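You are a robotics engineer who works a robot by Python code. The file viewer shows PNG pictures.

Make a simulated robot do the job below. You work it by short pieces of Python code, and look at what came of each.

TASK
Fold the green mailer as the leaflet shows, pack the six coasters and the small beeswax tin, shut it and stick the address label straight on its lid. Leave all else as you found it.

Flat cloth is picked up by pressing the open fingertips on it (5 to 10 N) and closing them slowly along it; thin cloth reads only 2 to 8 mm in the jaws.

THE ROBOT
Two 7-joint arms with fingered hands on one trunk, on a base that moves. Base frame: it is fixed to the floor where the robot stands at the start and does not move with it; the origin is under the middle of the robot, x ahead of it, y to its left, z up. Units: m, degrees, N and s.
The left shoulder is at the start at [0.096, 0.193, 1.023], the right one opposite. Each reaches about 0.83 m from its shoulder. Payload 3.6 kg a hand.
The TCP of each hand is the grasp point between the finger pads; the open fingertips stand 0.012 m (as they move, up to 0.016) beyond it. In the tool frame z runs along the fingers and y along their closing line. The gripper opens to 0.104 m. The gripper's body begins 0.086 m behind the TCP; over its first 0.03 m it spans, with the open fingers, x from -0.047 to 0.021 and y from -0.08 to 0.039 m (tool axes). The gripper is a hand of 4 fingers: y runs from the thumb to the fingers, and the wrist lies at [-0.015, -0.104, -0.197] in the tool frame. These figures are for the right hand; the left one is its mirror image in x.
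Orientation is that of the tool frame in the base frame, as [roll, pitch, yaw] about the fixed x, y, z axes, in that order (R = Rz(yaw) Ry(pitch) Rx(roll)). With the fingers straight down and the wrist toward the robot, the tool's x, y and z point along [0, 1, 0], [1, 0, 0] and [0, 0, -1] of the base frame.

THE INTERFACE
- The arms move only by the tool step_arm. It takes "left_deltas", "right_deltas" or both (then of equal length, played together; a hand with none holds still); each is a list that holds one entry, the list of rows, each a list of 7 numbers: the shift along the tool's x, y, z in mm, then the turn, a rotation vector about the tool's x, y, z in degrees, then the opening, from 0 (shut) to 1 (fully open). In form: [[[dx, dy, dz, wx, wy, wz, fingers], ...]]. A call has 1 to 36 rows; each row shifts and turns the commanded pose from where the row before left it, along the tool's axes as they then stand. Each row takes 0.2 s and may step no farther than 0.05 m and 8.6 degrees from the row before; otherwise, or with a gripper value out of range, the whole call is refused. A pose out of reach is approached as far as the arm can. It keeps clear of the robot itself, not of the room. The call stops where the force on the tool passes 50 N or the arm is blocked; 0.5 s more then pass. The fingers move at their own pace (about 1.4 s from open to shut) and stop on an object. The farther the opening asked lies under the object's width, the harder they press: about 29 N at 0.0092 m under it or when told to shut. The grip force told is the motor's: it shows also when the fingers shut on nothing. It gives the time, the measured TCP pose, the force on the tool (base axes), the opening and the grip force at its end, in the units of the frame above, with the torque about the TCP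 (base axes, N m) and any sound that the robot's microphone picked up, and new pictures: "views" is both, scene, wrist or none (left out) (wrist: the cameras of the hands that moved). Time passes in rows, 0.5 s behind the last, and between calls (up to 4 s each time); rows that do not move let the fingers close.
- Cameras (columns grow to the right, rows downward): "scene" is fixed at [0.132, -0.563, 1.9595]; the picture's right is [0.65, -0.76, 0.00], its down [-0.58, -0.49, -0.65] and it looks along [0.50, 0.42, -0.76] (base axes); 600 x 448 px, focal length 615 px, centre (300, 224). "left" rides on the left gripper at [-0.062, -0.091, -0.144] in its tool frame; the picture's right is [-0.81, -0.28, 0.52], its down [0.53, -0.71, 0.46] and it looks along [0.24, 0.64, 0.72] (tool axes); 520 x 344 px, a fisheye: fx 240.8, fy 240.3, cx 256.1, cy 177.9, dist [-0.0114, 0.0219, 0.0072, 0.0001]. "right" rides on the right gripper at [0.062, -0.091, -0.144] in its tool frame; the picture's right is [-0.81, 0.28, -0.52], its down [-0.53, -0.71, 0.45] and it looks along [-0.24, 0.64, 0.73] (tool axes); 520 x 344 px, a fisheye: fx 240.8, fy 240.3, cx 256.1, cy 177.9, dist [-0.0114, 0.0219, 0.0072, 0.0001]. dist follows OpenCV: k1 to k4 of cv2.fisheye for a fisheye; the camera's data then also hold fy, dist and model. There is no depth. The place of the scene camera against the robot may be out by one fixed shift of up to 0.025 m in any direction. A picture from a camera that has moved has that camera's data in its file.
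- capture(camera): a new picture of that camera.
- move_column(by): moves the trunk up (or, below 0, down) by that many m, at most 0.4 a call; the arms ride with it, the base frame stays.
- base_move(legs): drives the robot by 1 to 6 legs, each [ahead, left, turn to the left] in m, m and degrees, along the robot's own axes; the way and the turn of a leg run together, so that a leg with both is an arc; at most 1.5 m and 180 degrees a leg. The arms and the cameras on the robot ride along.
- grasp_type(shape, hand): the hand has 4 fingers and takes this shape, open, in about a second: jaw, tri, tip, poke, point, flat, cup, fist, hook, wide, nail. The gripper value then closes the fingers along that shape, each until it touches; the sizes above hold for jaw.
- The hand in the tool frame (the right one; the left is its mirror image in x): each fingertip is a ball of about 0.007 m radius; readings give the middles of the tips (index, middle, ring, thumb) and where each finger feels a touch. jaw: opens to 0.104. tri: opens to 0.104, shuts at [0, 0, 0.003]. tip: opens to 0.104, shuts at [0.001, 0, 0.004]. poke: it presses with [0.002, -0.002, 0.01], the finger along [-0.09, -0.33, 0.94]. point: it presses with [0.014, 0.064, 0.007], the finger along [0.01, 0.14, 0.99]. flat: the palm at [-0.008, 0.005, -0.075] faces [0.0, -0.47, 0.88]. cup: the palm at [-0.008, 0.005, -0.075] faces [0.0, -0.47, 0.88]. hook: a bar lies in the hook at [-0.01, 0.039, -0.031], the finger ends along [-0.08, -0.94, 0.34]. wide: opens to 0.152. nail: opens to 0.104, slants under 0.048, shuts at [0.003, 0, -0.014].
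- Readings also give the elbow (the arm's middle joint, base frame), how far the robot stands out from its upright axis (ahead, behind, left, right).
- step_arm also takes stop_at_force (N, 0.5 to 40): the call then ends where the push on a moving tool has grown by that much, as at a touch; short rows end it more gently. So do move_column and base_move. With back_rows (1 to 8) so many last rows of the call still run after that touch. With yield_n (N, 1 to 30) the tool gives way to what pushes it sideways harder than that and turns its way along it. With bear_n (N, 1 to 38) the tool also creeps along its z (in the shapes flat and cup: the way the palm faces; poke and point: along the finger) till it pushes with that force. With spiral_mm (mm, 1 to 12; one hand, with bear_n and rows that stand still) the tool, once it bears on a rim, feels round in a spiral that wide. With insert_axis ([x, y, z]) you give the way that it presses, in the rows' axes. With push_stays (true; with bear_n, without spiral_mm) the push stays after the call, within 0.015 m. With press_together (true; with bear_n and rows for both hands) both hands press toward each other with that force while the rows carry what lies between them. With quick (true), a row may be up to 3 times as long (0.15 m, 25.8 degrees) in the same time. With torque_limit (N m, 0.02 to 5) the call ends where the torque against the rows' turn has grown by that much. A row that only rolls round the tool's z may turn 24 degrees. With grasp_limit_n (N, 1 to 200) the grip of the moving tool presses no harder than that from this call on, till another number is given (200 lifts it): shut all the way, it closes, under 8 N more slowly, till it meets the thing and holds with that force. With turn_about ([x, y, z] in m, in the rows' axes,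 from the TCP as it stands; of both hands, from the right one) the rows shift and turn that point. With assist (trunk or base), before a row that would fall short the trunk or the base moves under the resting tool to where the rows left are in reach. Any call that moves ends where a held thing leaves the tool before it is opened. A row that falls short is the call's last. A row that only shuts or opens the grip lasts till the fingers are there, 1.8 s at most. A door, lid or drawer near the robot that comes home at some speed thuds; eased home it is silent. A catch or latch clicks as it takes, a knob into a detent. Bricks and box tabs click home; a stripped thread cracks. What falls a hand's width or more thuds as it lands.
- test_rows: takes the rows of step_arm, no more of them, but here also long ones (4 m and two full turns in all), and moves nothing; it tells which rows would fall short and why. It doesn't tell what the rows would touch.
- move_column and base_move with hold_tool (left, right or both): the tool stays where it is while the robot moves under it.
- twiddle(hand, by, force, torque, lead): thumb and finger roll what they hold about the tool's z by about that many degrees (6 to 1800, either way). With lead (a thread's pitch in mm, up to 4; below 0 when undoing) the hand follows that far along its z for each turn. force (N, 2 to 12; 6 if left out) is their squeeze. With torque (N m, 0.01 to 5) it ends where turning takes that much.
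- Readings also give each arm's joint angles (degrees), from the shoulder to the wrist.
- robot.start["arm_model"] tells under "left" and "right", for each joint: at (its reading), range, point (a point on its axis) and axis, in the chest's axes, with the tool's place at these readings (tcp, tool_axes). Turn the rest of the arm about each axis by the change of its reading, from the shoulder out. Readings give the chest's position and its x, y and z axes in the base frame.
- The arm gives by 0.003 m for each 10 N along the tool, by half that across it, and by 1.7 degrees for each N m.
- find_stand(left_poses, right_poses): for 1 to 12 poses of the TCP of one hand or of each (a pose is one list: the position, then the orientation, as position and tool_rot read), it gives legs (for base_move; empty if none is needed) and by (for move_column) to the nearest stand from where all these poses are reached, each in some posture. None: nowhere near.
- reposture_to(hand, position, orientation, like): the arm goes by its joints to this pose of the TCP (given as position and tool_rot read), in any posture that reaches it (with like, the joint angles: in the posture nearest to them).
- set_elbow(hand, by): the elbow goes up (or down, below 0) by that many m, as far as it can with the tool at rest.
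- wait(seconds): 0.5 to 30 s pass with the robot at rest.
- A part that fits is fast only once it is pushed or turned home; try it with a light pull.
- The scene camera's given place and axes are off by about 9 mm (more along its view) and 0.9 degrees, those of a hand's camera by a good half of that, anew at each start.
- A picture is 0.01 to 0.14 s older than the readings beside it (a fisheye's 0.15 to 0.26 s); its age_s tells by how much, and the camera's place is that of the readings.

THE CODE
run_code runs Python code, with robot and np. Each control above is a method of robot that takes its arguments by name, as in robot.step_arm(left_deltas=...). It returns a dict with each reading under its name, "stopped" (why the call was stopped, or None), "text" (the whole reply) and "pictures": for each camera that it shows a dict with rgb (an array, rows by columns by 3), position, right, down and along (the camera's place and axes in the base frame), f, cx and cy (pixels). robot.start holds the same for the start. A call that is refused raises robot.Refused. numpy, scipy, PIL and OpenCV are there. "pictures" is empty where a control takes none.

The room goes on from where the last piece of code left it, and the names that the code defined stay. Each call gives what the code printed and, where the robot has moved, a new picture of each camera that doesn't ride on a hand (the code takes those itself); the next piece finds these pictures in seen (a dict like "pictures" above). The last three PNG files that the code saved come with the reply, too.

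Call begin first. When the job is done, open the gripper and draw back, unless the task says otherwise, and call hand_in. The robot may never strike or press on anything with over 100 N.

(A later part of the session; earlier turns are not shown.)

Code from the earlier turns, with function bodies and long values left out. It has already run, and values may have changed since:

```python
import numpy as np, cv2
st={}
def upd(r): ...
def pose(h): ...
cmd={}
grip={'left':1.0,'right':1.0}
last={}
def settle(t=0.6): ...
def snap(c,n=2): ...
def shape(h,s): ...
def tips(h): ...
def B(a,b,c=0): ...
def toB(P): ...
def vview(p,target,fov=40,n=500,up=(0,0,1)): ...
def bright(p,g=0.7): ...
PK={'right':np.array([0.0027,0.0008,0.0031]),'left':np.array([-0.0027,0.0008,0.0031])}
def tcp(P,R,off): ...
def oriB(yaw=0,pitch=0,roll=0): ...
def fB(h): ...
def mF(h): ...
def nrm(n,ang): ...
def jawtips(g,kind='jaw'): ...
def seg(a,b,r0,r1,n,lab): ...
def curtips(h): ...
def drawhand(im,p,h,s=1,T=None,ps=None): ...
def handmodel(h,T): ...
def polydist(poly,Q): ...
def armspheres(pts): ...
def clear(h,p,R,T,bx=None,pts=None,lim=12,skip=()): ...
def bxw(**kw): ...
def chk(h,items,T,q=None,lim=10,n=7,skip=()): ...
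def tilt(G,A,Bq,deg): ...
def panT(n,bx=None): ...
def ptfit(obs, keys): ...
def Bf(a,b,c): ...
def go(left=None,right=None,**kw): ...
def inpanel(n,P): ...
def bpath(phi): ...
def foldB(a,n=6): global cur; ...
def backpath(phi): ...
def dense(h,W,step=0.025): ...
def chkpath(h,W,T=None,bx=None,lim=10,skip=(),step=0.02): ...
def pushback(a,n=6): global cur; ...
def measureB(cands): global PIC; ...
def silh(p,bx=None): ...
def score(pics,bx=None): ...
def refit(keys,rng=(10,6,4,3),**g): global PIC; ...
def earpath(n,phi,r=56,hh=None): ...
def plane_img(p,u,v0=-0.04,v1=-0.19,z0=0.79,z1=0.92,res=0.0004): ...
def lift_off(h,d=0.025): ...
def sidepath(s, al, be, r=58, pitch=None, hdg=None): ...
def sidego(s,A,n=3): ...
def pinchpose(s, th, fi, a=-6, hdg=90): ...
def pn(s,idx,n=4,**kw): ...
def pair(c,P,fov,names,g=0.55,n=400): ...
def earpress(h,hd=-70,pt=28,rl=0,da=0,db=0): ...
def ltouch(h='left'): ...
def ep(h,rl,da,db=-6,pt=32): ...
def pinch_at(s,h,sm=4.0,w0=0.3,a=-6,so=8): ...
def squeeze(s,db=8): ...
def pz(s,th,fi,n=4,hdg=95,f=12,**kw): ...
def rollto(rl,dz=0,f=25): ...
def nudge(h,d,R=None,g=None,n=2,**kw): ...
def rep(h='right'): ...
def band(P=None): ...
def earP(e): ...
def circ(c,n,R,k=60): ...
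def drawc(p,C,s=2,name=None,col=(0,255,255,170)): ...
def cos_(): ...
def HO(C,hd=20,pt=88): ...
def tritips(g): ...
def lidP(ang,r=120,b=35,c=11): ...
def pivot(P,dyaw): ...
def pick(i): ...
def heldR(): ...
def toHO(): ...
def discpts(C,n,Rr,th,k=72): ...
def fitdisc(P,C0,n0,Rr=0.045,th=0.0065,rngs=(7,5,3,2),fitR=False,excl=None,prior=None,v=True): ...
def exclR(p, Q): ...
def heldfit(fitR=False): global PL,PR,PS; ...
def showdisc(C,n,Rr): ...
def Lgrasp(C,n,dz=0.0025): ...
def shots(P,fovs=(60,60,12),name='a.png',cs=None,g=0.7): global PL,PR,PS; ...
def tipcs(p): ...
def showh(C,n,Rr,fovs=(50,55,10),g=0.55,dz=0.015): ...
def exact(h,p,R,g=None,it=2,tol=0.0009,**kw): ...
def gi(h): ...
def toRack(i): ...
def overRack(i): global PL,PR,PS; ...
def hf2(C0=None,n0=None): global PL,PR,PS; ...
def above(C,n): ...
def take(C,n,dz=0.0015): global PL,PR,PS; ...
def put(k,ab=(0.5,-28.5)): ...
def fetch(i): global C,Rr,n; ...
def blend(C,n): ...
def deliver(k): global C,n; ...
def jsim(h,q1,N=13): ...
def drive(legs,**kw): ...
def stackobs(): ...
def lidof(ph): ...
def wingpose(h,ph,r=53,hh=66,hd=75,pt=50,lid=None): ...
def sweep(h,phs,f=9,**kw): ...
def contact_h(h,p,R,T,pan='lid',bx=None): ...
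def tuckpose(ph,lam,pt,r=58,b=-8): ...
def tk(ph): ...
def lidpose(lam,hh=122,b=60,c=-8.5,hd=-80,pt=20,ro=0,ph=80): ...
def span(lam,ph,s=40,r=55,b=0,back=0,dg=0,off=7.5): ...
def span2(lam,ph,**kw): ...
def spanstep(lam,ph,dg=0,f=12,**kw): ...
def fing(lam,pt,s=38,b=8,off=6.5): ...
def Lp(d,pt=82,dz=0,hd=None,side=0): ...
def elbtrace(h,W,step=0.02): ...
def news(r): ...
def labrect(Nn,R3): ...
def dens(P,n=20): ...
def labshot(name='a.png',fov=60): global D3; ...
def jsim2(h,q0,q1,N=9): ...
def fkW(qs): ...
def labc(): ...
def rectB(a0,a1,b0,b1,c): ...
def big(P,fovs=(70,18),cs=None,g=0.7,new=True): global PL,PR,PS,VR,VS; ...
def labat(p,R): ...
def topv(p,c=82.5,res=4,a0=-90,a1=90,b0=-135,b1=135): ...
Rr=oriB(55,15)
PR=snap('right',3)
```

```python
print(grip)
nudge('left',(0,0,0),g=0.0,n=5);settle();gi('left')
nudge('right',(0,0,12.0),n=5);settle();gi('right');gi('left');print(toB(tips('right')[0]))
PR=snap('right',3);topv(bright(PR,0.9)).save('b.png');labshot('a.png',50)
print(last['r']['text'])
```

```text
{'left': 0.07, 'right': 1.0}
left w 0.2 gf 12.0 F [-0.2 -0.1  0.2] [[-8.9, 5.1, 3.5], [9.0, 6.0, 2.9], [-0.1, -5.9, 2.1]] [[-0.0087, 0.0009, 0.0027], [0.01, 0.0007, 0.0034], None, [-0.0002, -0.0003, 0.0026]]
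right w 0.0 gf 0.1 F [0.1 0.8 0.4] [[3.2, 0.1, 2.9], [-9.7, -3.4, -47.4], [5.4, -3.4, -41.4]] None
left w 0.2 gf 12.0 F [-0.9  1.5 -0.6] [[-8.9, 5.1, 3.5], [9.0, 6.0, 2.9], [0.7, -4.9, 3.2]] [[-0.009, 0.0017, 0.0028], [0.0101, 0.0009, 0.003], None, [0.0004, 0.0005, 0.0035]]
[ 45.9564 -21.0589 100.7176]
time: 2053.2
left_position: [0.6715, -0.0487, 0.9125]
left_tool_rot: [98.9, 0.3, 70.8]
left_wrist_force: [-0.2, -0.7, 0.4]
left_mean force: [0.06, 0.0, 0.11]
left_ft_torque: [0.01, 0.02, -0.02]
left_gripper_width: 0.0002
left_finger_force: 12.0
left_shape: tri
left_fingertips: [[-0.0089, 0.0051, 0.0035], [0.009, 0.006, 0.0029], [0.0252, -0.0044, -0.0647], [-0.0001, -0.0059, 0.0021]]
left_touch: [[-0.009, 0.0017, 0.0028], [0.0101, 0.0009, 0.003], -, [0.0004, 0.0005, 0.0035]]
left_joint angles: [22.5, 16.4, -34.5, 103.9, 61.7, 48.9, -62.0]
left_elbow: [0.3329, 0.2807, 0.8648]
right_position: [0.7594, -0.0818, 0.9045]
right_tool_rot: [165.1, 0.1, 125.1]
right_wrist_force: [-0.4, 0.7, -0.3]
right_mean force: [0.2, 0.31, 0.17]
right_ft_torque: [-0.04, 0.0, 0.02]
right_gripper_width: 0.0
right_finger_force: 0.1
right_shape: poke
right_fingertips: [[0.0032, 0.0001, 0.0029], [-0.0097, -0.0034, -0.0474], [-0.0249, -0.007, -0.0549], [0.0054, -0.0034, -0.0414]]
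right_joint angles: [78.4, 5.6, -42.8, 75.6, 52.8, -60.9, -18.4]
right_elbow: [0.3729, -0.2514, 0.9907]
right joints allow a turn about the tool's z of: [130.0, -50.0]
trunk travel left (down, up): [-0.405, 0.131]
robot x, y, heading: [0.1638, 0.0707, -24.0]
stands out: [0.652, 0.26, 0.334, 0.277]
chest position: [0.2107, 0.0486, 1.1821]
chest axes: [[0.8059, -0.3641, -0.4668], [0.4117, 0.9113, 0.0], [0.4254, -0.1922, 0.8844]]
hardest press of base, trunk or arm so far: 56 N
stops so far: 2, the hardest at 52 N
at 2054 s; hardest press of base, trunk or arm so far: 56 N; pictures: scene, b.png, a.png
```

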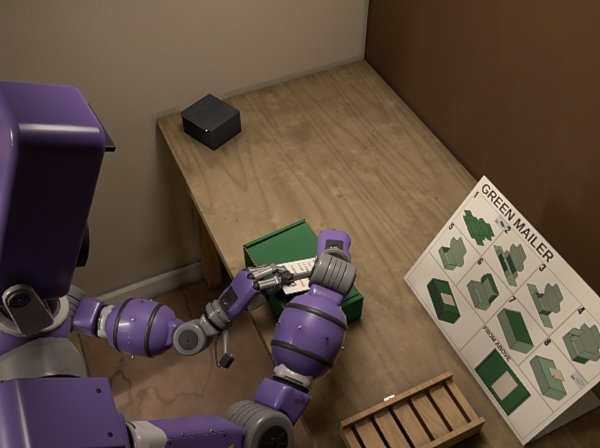

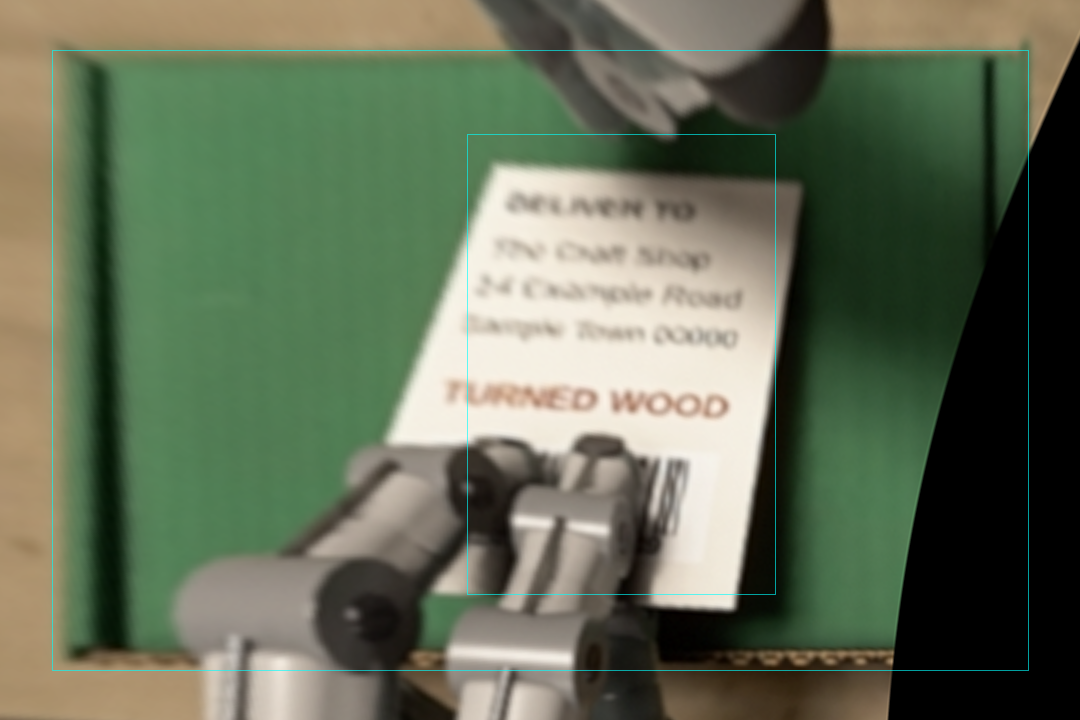

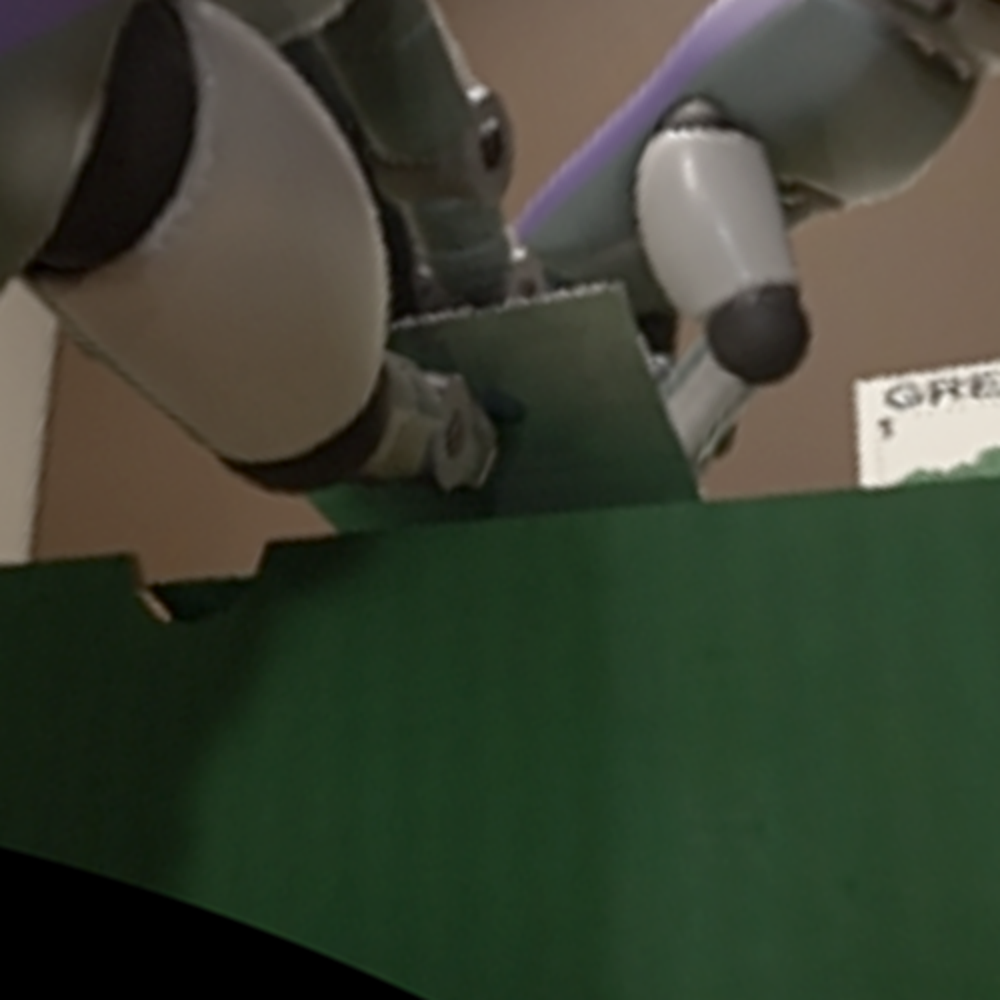

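```python
def rtip():
    p,R=pose('right');return ((tips('right')[0]-p)@R*1000).round(1)
def rs(tag=''): print(tag,'tipB',toB(tips('right')[0]).round(1),'tool',rtip(),'FR',mF('right').round(1),'FL',mF('left').round(1))
go(right=[(tcp(B(37,-25,100),Rr,PK['right']),Rr),(None,None,None,2)],step=0.004,v=False);rs()
for i in range(12):
    nudge('right',(0,0,-1.0 if i else -4),n=1);rs(i)
    if mF('right')[2]>3.0: break
for i in range(3):
    upd(robot.wait(seconds=1.0));rs('w')
```

```text
tipB [ 35.3 -26.  100.4] tool [3.2 0.1 2.9] FR [-0.3  0.3  0. ] FL [ 0.2 -0.4  0.3]
0 tipB [ 35.2 -25.2  96. ] tool [3.2 0.1 2.9] FR [ 0.1 -0.4 -0.3] FL [0.2 0.2 0. ]
1 tipB [ 36.3 -24.6  94.5] tool [3.2 0.1 2.9] FR [0.3 0.2 0. ] FL [-0.  -0.  -0.1]
2 tipB [ 36.7 -25.1  93.9] tool [3.2 0.1 2.9] FR [-0.2 -0.1 -0.1] FL [ 0.1 -0.2  0.3]
3 tipB [ 36.2 -24.1  92.3] tool [3.2 0.1 2.9] FR [-0.1 -0.1  0.1] FL [-0.1 -0.4 -0.1]
4 tipB [ 37.5 -25.4  92. ] tool [ 1.4 -0.3  3.2] FR [-0.1  0.1  0.4] FL [ 0.3 -0.2 -0. ]
5 tipB [ 35.9 -26.1  91.1] tool [ 1.7 -1.6  3.2] FR [-0.  -0.2  1. ] FL [-0.1  0.3  0.1]
6 tipB [ 36.2 -26.2  90.6] tool [2.2 0.4 3.4] FR [-0.2 -0.3  3.5] FL [ 0.1  0.1 -0. ]
w tipB [ 39.  -22.8  91.3] tool [2.1 5.  3.8] FR [ 0.6 -0.3  3.1] FL [0.  0.1 0.1]
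w tipB [ 39.3 -24.6  90.7] tool [1.4 1.5 3.9] FR [1.1 0.1 2.2] FL [-0.7 -0.2  0.1]
w tipB [ 36.8 -26.8  90.8] tool [ 2.  -1.6  3.3] FR [2.  0.7 2.9] FL [-1.7 -0.6  0.1]
at 2065 s; hardest press of base, trunk or arm so far: 56 N; pictures: scene
```

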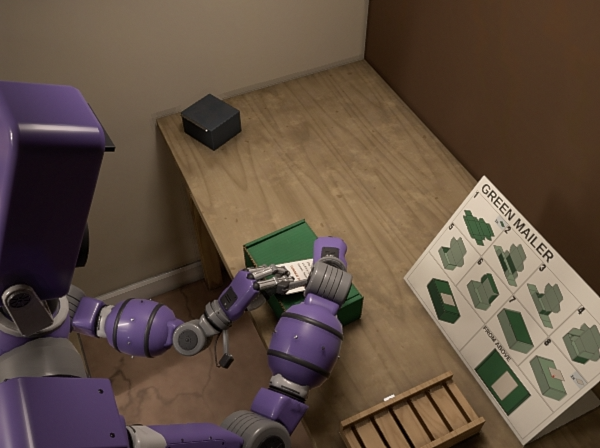

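```python
for i in range(8):
    upd(robot.wait(seconds=0.6));rs('w')
print(toB(pose('right')[0]),toB(cmd['right'][0]))
PR=snap('right',2);topv(bright(PR,0.9)).save('b.png')
```

```text
w tipB [ 36.7 -26.8  91. ] tool [ 2.  -1.6  3.3] FR [1.9 1.1 3.1] FL [-1.8 -0.8  0.4]
w tipB [ 36.6 -27.1  90.8] tool [ 2.  -1.6  3.3] FR [ 0.6 -0.5  4.1] FL [-1.5 -0.1  0.1]
w tipB [ 36.  -26.   91.4] tool [ 3.3 -1.   2.4] FR [0.9 0.2 3. ] FL [-1.7 -0.4  0.5]
w tipB [ 36.7 -26.7  92.2] tool [ 2.2 -1.   1.6] FR [ 1.2 -0.   3.7] FL [-1.5 -0.7  0.7]
w tipB [ 37.2 -26.   90.3] tool [1.1 0.5 3. ] FR [ 0.2 -0.5  3.7] FL [-1.4  0.4  0.1]
w tipB [ 37.3 -26.   90.1] tool [1.  0.7 3.1] FR [ 0.4 -1.1  3.4] FL [-0.9 -0.1 -0.1]
w tipB [ 38.4 -21.8  90.2] tool [2.7 4.  4.3] FR [ 0.2 -0.7  2.1] FL [-1.  -0.2  0.1]
w tipB [ 38.5 -21.8  90.3] tool [2.7 4.  4.3] FR [ 0.5 -0.3  1.9] FL [-1.  -0.3 -0.2]
[ 37.8648 -27.4234  93.4   ] [ 38.3083 -27.8389  92.7873]
at 2070 s; hardest press of base, trunk or arm so far: 56 N; pictures: scene, b.png
```

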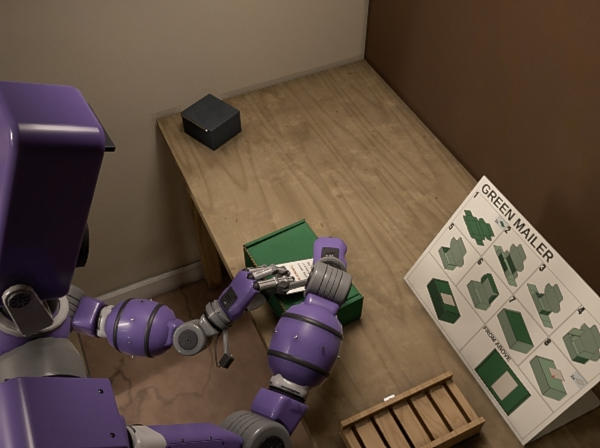

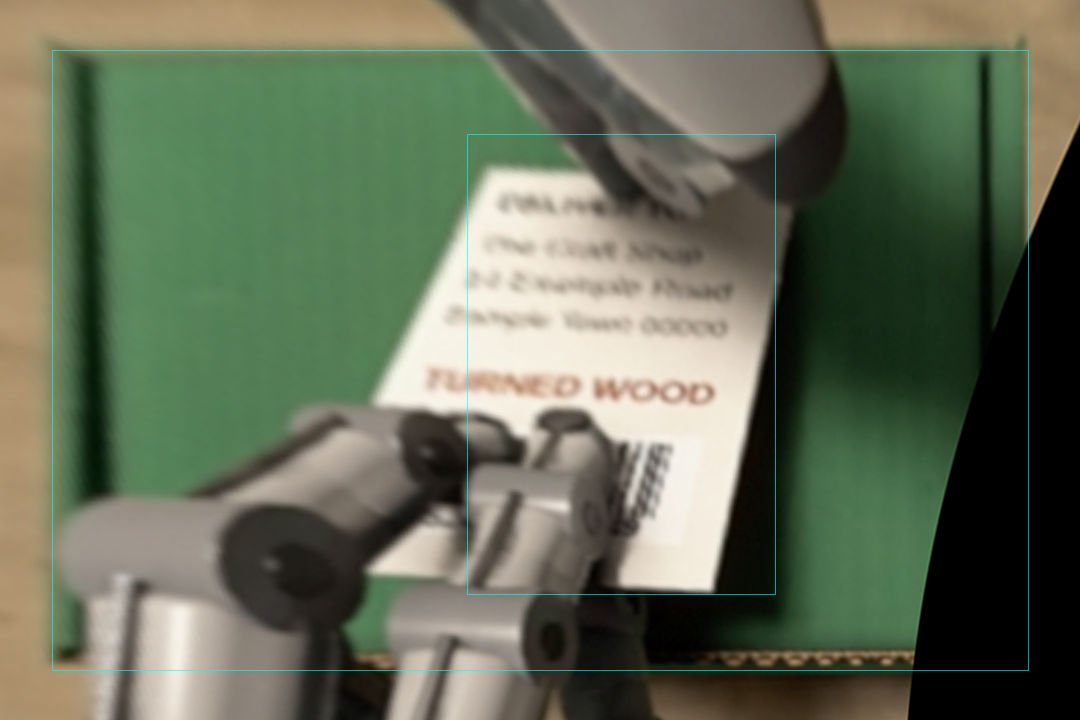

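```python
nudge('right',(0,0,10),n=3);rs()
go(right=[(tcp(B(45,-70,170),Rr,PK['right']),Rr)],step=0.015,v=False)
shape('right','tip');gi('right');print(grip)
go(right=[(None,None,0.0,3)],v=False,grasp_limit_n=20);settle();gi('right');print(st['right_fingertips'])
PR=snap('right',2);drawc(vview(bright(PR,0.8),B(0,-20,110),80,500),[],2).save('c.png')
```

```text
tipB [ 36.7 -25.  100.8] tool [1.6 0.8 2.4] FR [-0.1  0.3 -0.3] FL [ 0.2 -0.4 -0.3]
right w 95.2 gf 0.1 F [-0.1  0.5 -0.3] [[-0.1, 54.9, 3.8], [-9.7, -3.4, -47.4], [0.2, -55.7, 2.5]] None
{'left': 0.0, 'right': 1.0}
right w 0.0 gf 20.4 F [ 0.6 -0.9 -0.4] [[2.5, 2.4, 4.2], [-9.1, -3.1, -56.0], [-0.5, -4.6, 1.9]] None
[[0.0025, 0.0024, 0.0042], [-0.0091, -0.0031, -0.056], [-0.0258, -0.0056, -0.0638], [-0.0005, -0.0046, 0.0019]]
at 2078 s; hardest press of base, trunk or arm so far: 56 N; pictures: scene, c.png
```

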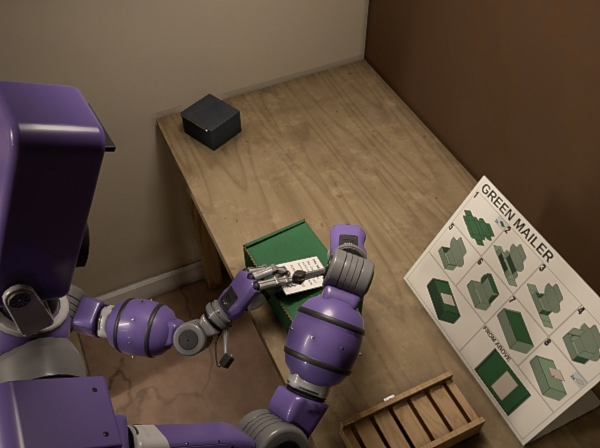

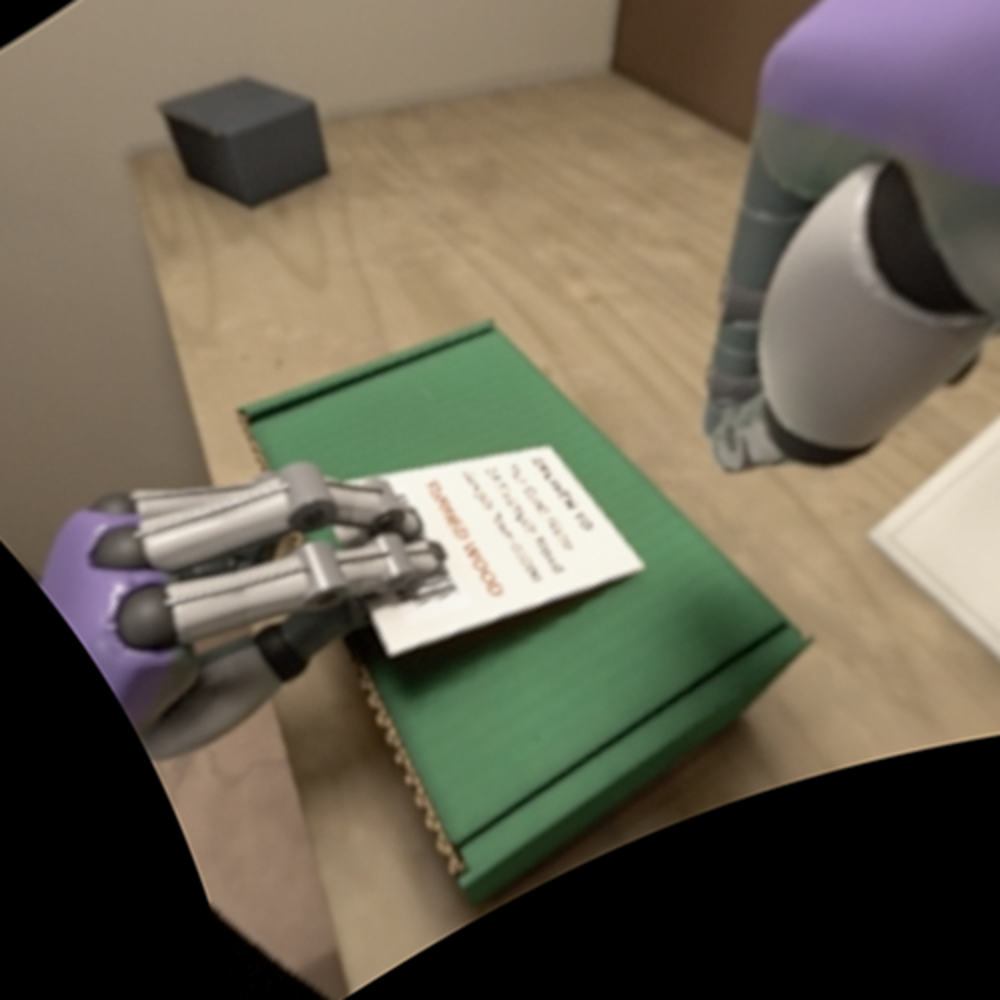

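```python
PT=np.array([0.001,-0.001,0.003])
def rs(tag=''):
    p,R=pose('right');T=tips('right')
    print(tag,'idx',toB(T[0]).round(1),'thb',toB(T[3]).round(1),'tool',((T[[0,3]]-p)@R*1000).round(1).tolist(),'FR',mF('right').round(1),'FL',mF('left').round(1))
go(right=[(tcp(B(38,-26,115),Rr,PT),Rr),(tcp(B(38,-26,99),Rr,PT),Rr),(None,None,None,2)],step=0.008,v=False);rs()
for i in range(14):
    nudge('right',(0,0,-1.0 if i else -3),n=1);rs(i)
    if mF('right')[2]>3.0: break
for i in range(6):
    upd(robot.wait(seconds=0.8));rs('w')
PR=snap('right',2);topv(bright(PR,0.9)).save('b.png')
```

```text
idx [ 37.7 -20.7  96.9] thb [ 36.  -28.4  97.2] tool [[2.5, 2.4, 4.2], [-0.5, -4.6, 1.9]] FR [ 0.6 -0.   0.3] FL [0.2 0.1 0.4]
0 idx [ 38.5 -19.2  94.7] thb [ 37.5 -26.1  94.3] tool [[2.5, 2.4, 4.2], [-0.6, -3.7, 2.9]] FR [-0.   0.1  0.4] FL [-0.3  0.1 -0. ]
1 idx [ 39.5 -19.3  96.7] thb [ 37.6 -27.9  95.3] tool [[2.0, 3.9, 3.2], [-1.3, -4.3, 2.3]] FR [ 0.2 -0.1  1.2] FL [-0.2  0.1 -0.3]
2 idx [ 39.5 -19.4  96.2] thb [ 37.5 -28.   94.8] tool [[2.0, 3.9, 3.2], [-1.3, -4.3, 2.3]] FR [ 0.4 -0.3  3. ] FL [-0.   0.1 -0.3]
w idx [ 39.5 -19.4  96.2] thb [ 37.5 -28.   94.8] tool [[2.0, 3.9, 3.2], [-1.3, -4.3, 2.3]] FR [-0.  -0.3  2.9] FL [-0.1  0.  -0.1]
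w idx [ 39.5 -19.4  96.2] thb [ 37.5 -28.   94.8] tool [[2.0, 3.9, 3.2], [-1.3, -4.3, 2.3]] FR [-0.1  0.   3. ] FL [0.  0.2 0.3]
w idx [ 39.5 -19.4  96.2] thb [ 37.5 -28.   94.8] tool [[2.0, 3.9, 3.2], [-1.3, -4.3, 2.3]] FR [0.  0.3 3.1] FL [0.1 0.  0.2]
w idx [ 40.6 -20.5  95.4] thb [ 38.6 -29.1  94. ] tool [[2.0, 3.9, 3.2], [-1.3, -4.3, 2.3]] FR [-0.5  0.1  2.8] FL [0.4 0.1 0.1]
w idx [ 40.5 -20.5  95. ] thb [ 38.5 -29.1  93.6] tool [[2.0, 3.9, 3.2], [-1.3, -4.3, 2.3]] FR [-0.1 -0.   1.9] FL [ 0.4  0.3 -0.3]
w idx [ 40.  -19.6  94.5] thb [ 38.  -28.1  93.1] tool [[2.0, 3.9, 3.2], [-1.3, -4.3, 2.3]] FR [0.1 0.1 2.1] FL [-0.2  0.1  0.1]
at 2089 s; hardest press of base, trunk or arm so far: 56 N; pictures: scene, b.png
```

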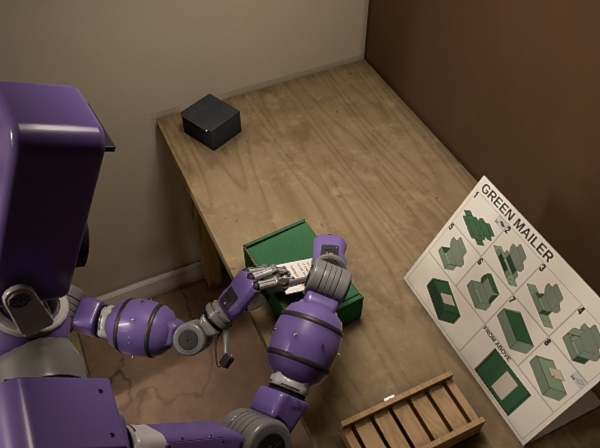

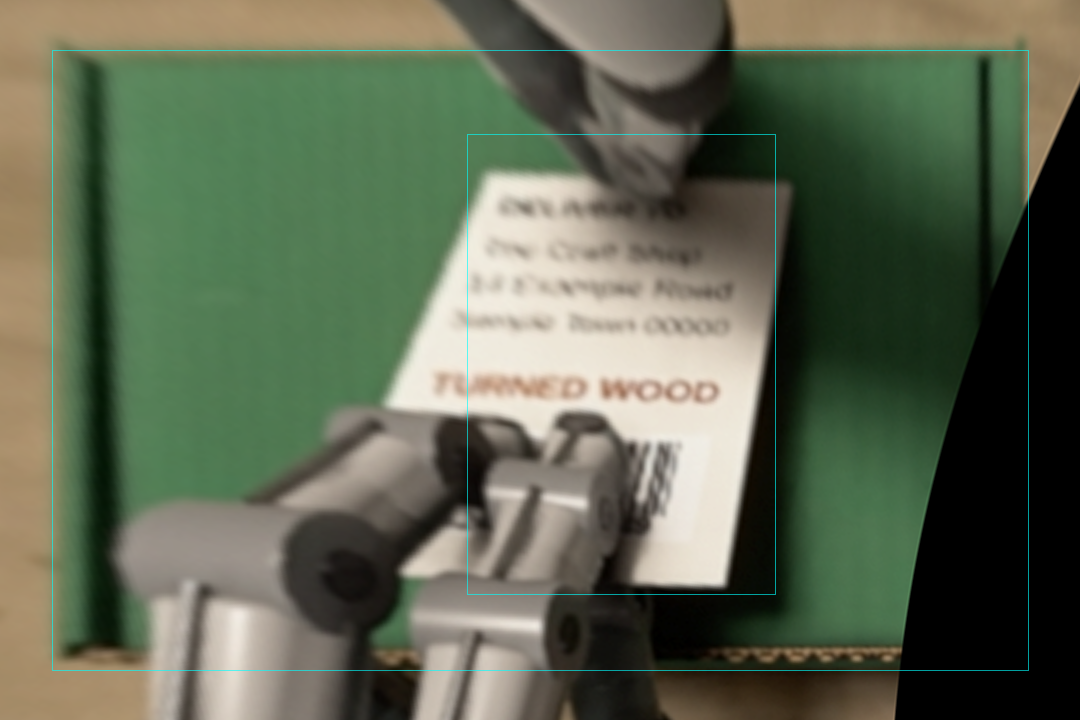

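```python
nudge('right',(0,0,-1.0),n=1);rs()
nudge('left',(0,0,0.5),g=0.07,n=4);rs('open')
PR=snap('right',2);topv(bright(PR,0.9)).save('a.png')
nudge('left',(-12,0,0),n=6);settle();rs('back');gi('left')
PR=snap('right',2);topv(bright(PR,0.9)).save('b.png');labshot('c.png',50)
```

```text
idx [ 41.  -19.9  94.7] thb [ 39.1 -28.5  93.3] tool [[2.0, 3.9, 3.2], [-1.3, -4.3, 2.3]] FR [ 0.  -0.1  3.4] FL [-0.2  0.2 -0. ]
open idx [ 41.  -19.9  94.3] thb [ 39.1 -28.5  92.9] tool [[2.0, 3.9, 3.2], [-1.3, -4.3, 2.3]] FR [-0.1  0.   1.5] FL [ 0.1 -0.3 -0.4]
back idx [ 40.5 -19.3  93.7] thb [ 38.5 -27.8  92.3] tool [[2.0, 3.9, 3.2], [-1.3, -4.3, 2.3]] FR [ 0.1 -0.3  0.8] FL [-0.1  0.3 -0. ]
left w 3.4 gf 0.1 F [-0.4 -0.7 -0.9] [[-9.2, 10.1, 4.5], [8.1, 9.4, 3.8], [1.1, -10.0, 2.6]] None
at 2096 s; hardest press of base, trunk or arm so far: 56 N; pictures: scene, a.png, b.png, c.png
```

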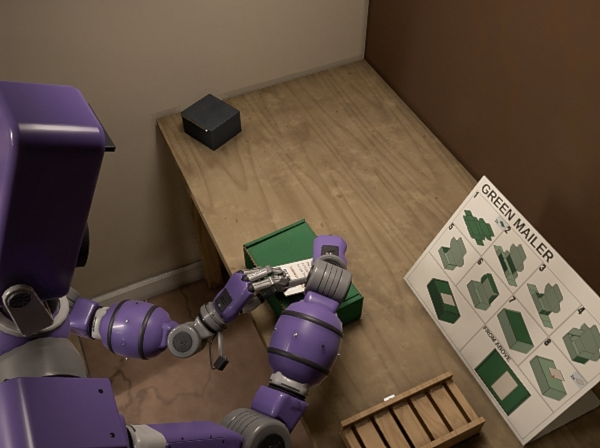

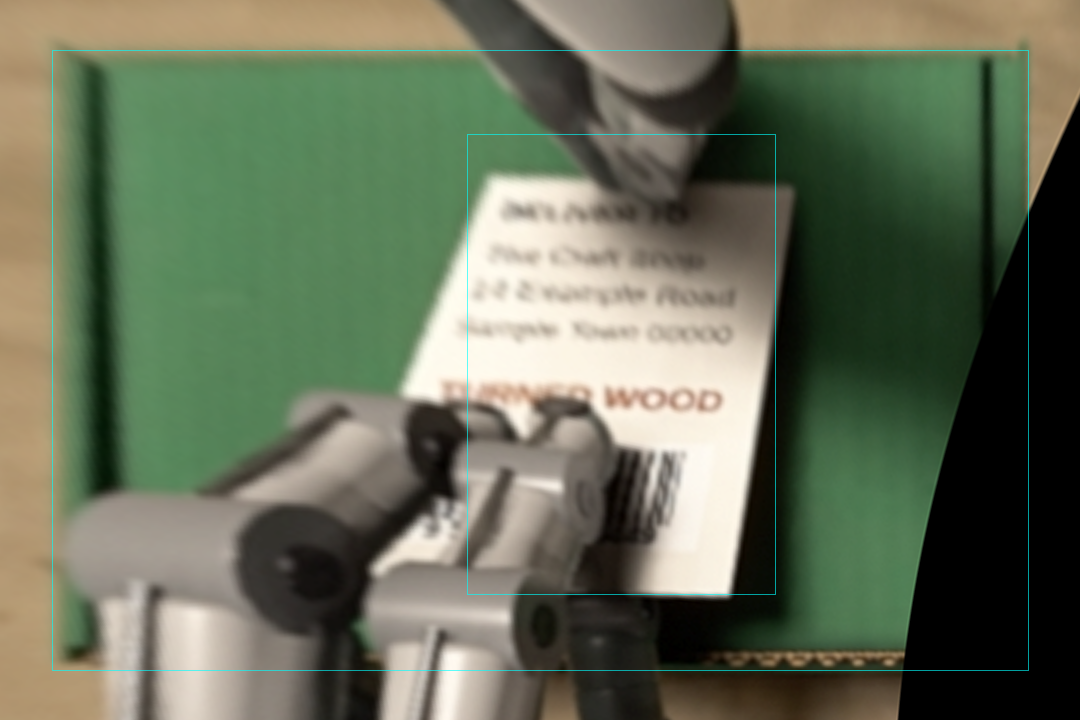

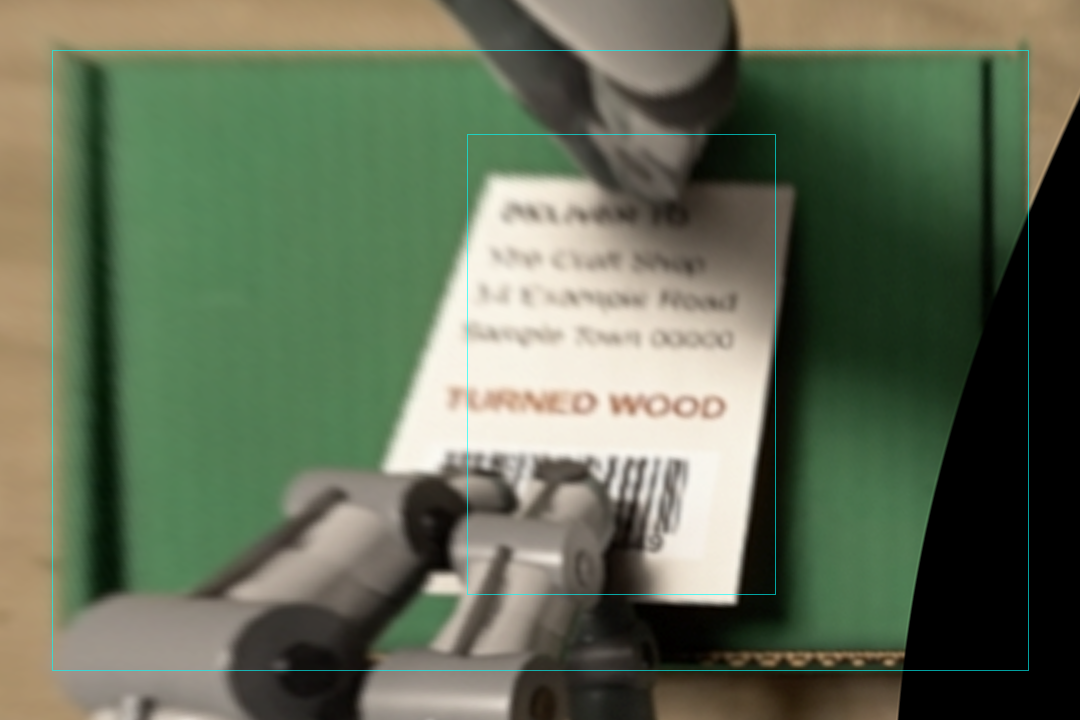

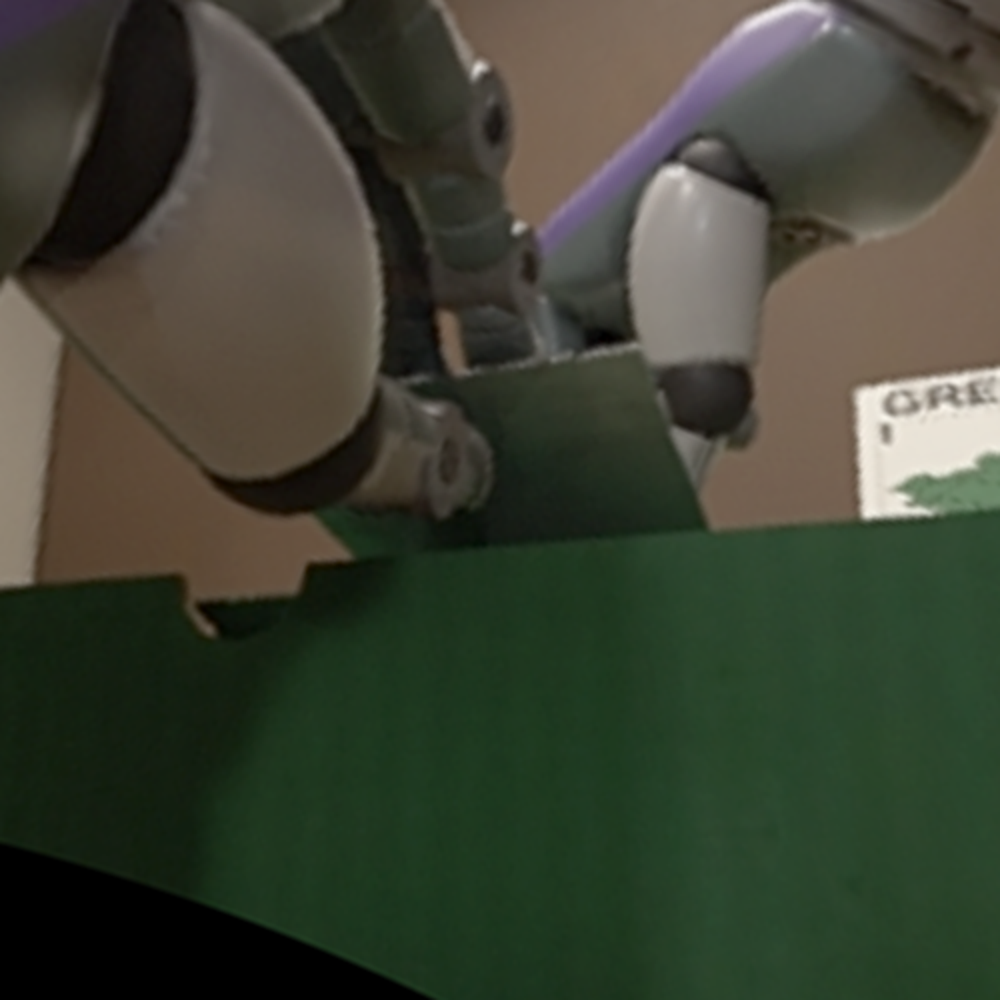

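```python
nudge('left',(0,0,0),g=0.0,n=5);settle();gi('left')
nudge('right',(0,0,12),n=4);rs()
print(toB(pose('left')[0]),toB(cmd['left'][0]))
nudge('left',(3,0,0),n=3);rs('moved 3');
PR=snap('right',2);topv(bright(PR,0.9)).save('a.png')
```

```text
left w 0.0 gf 12.1 F [-0.2  0.2  0.4] [[-7.8, 5.8, 3.6], [9.9, 5.9, 2.4], [0.9, -5.0, 1.9]] [[-0.0087, 0.0009, 0.0031], [0.0093, 0.0013, 0.0036], None, [0.0009, -0.0002, 0.0035]]
 idx [ 40.4 -20.3 105.3] thb [ 38.4 -28.8 103.9] tool [[2.0, 3.9, 3.2], [-1.3, -4.3, 2.3]] FR [-0.3 -0.1  0.2] FL [ 0.1 -0.2  0.1]
[-56.9338 -21.8481 111.6   ] [-56.9 -21.2 113.5]
moved 3 idx [ 40.3 -20.3 105.3] thb [ 38.3 -28.9 103.9] tool [[2.0, 3.9, 3.2], [-1.3, -4.3, 2.3]] FR [-0.  -0.1 -0.2] FL [-0.2 -0.3 -0.3]
at 2101 s; hardest press of base, trunk or arm so far: 56 N; pictures: scene, a.png
```

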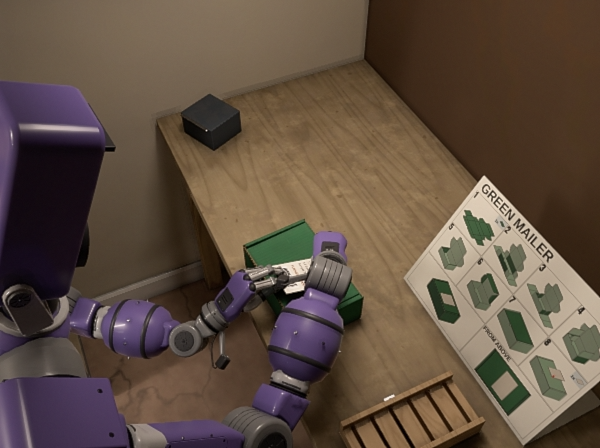

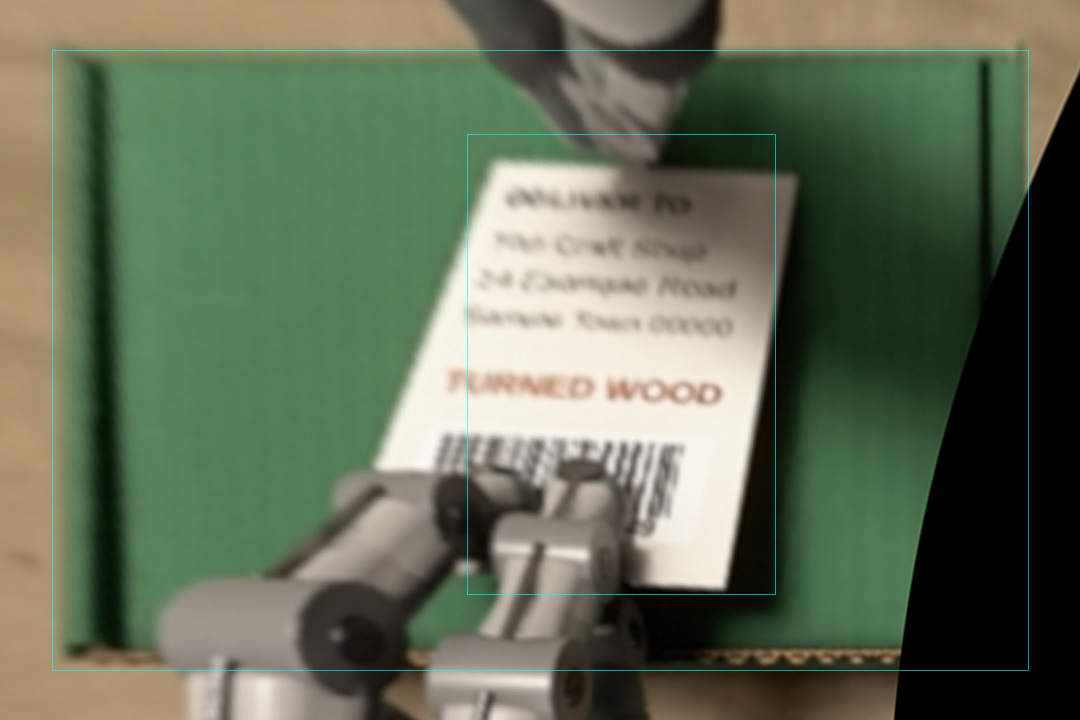

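```python
nudge('right',(10,5,6),n=3)
nudge('left',(8.3,0,-0.5),R=oriB(3.4,81),n=6);settle();rs();print(toB(pose('left')[0]))
PR=snap('right',4);topv(bright(PR,0.9)).save('a.png')
```

```text
idx [ 50.7 -15.4 111.9] thb [ 48.7 -23.9 110.5] tool [[2.0, 3.9, 3.2], [-1.3, -4.3, 2.3]] FR [-0.1 -0.2 -0. ] FL [-0.2  0.   0.2]
[-44.9761 -20.2657 110.4   ]
at 2105 s; hardest press of base, trunk or arm so far: 56 N; pictures: scene, a.png
```

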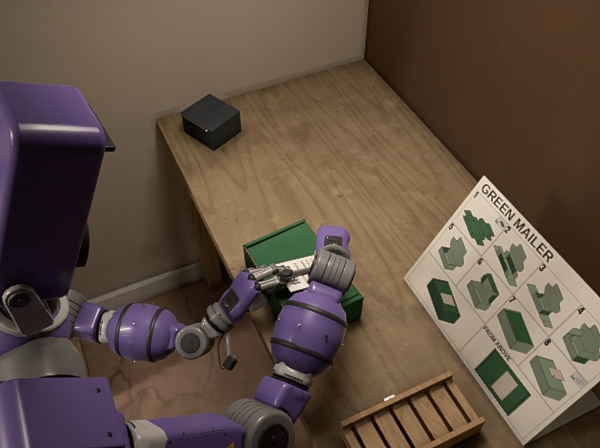

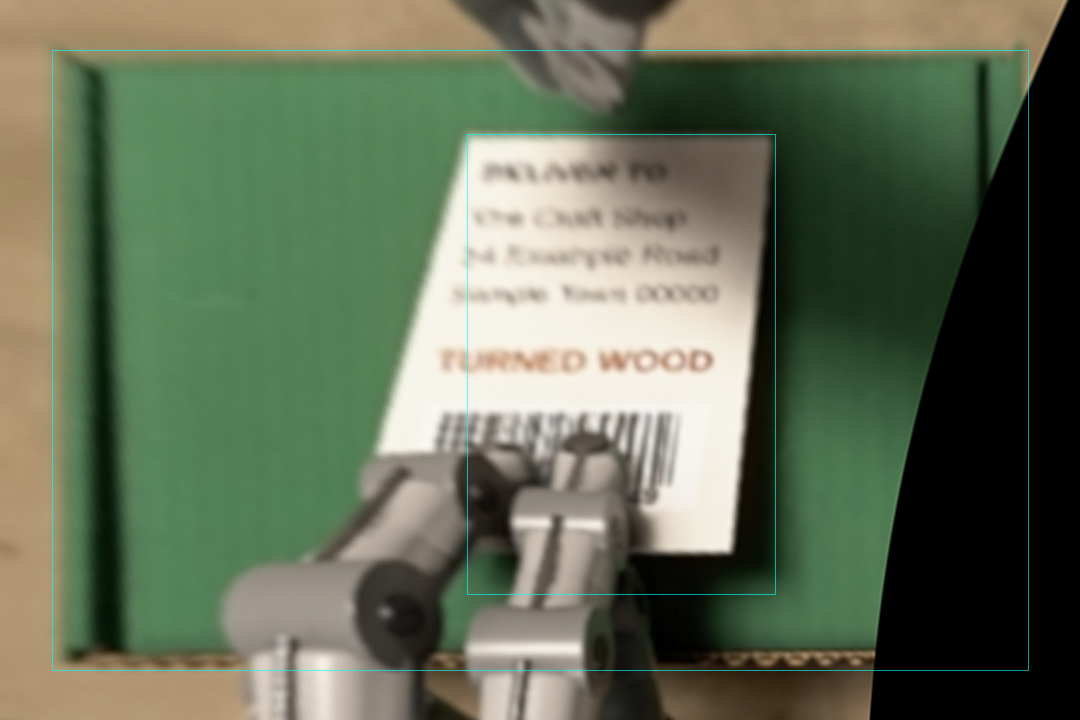

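```python
nudge('left',(0,-0.6,0),R=oriB(3.9,81),n=3)
go(right=[(tcp(B(48.5,-17,99),Rr,PT),Rr),(None,None,None,2)],step=0.004,v=False);rs()
for i in range(14):
    nudge('right',(0,0,-1.0 if i else -2),n=1);rs(i)
    if mF('right')[2]>4.5: break
PR=snap('right',3);topv(bright(PR,0.9)).save('a.png')
nudge('left',(0,0,0),g=0.07,n=4);rs('open')
PR=snap('right',3);topv(bright(PR,0.9)).save('b.png')
```

```text
idx [ 50.8 -10.5 100. ] thb [ 48.8 -19.1  98.6] tool [[2.0, 3.9, 3.2], [-1.3, -4.3, 2.3]] FR [0.1 0.4 0.2] FL [ 0.1 -0.2 -0.2]
0 idx [50.4 -9.9 98.6] thb [ 48.5 -18.5  97.2] tool [[2.0, 3.9, 3.2], [-1.3, -4.3, 2.3]] FR [-0.1  0.   0. ] FL [-0.2 -0.   0. ]
1 idx [ 51.  -10.1  97.6] thb [ 49.1 -18.7  96.2] tool [[2.0, 3.9, 3.2], [-1.3, -4.3, 2.3]] FR [0.1 0.1 0. ] FL [ 0.  -0.   0.1]
2 idx [ 51.3 -11.   95.9] thb [ 49.4 -19.5  94.5] tool [[2.0, 3.9, 3.2], [-1.3, -4.3, 2.3]] FR [-0.1 -0.1 -0.1] FL [0.3 0.  0.1]
3 idx [ 51.3 -10.9  95.4] thb [ 49.3 -19.4  94. ] tool [[2.0, 3.9, 3.2], [-1.3, -4.3, 2.3]] FR [0.2 0.1 1.6] FL [-0.2 -0.1  0. ]
4 idx [ 50.7 -12.4  95.2] thb [ 51.  -20.8  94.1] tool [[2.0, 3.9, 3.2], [-3.1, -2.8, 2.4]] FR [-0.1 -0.2  3.7] FL [ 0.1  0.  -0. ]
5 idx [ 51.2 -10.9  94.4] thb [ 51.6 -19.3  93.3] tool [[2.0, 3.9, 3.2], [-3.1, -2.8, 2.4]] FR [-0.  -0.5  4.6] FL [-0.1  0.1 -0.3]
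open idx [ 51.1 -10.9  93.9] thb [ 51.4 -19.2  92.8] tool [[2.0, 3.9, 3.2], [-3.1, -2.8, 2.4]] FR [ 0.1 -0.   4. ] FL [-0.1  0.1 -0.2]
at 2116 s; hardest press of base, trunk or arm so far: 56 N; pictures: scene, a.png, b.png
```

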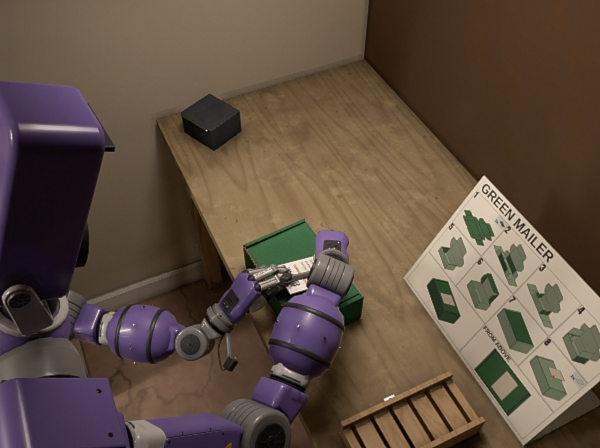

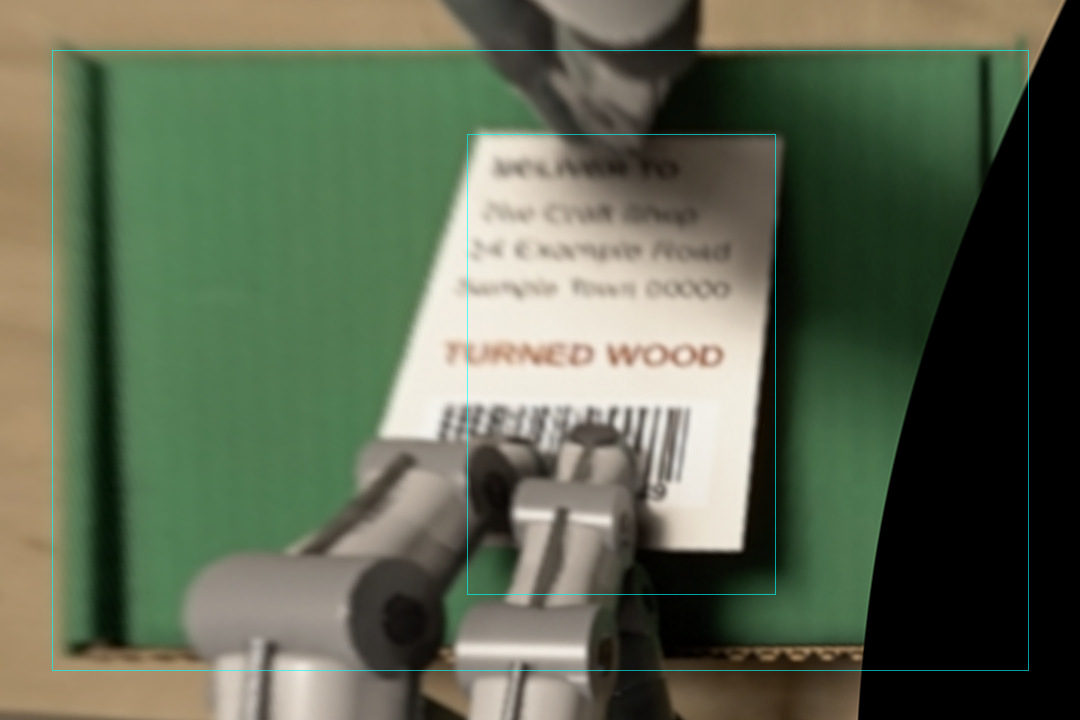

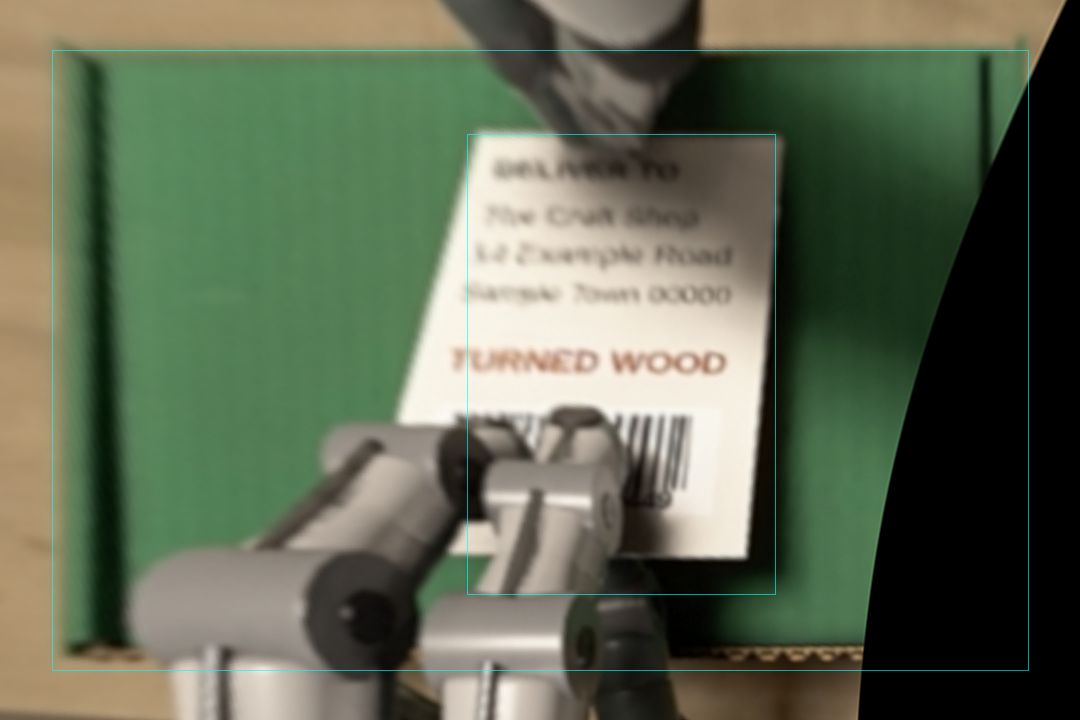

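```python
nudge('left',(0,0,0),g=0.0,n=5)
nudge('right',(0,0,14),n=3)
nudge('left',(0,0.3,0),R=oriB(5.0,81),n=4);settle();rs()
PR=snap('right',4);topv(bright(PR,0.9)).save('a.png')
```

```text
idx [ 49.7 -11.5 106.4] thb [ 50.1 -19.9 105.3] tool [[2.0, 3.9, 3.2], [-3.1, -2.8, 2.4]] FR [ 0.2 -0.3  0.1] FL [ 0.4 -0.4  0.4]
at 2121 s; hardest press of base, trunk or arm so far: 56 N; pictures: scene, a.png
```

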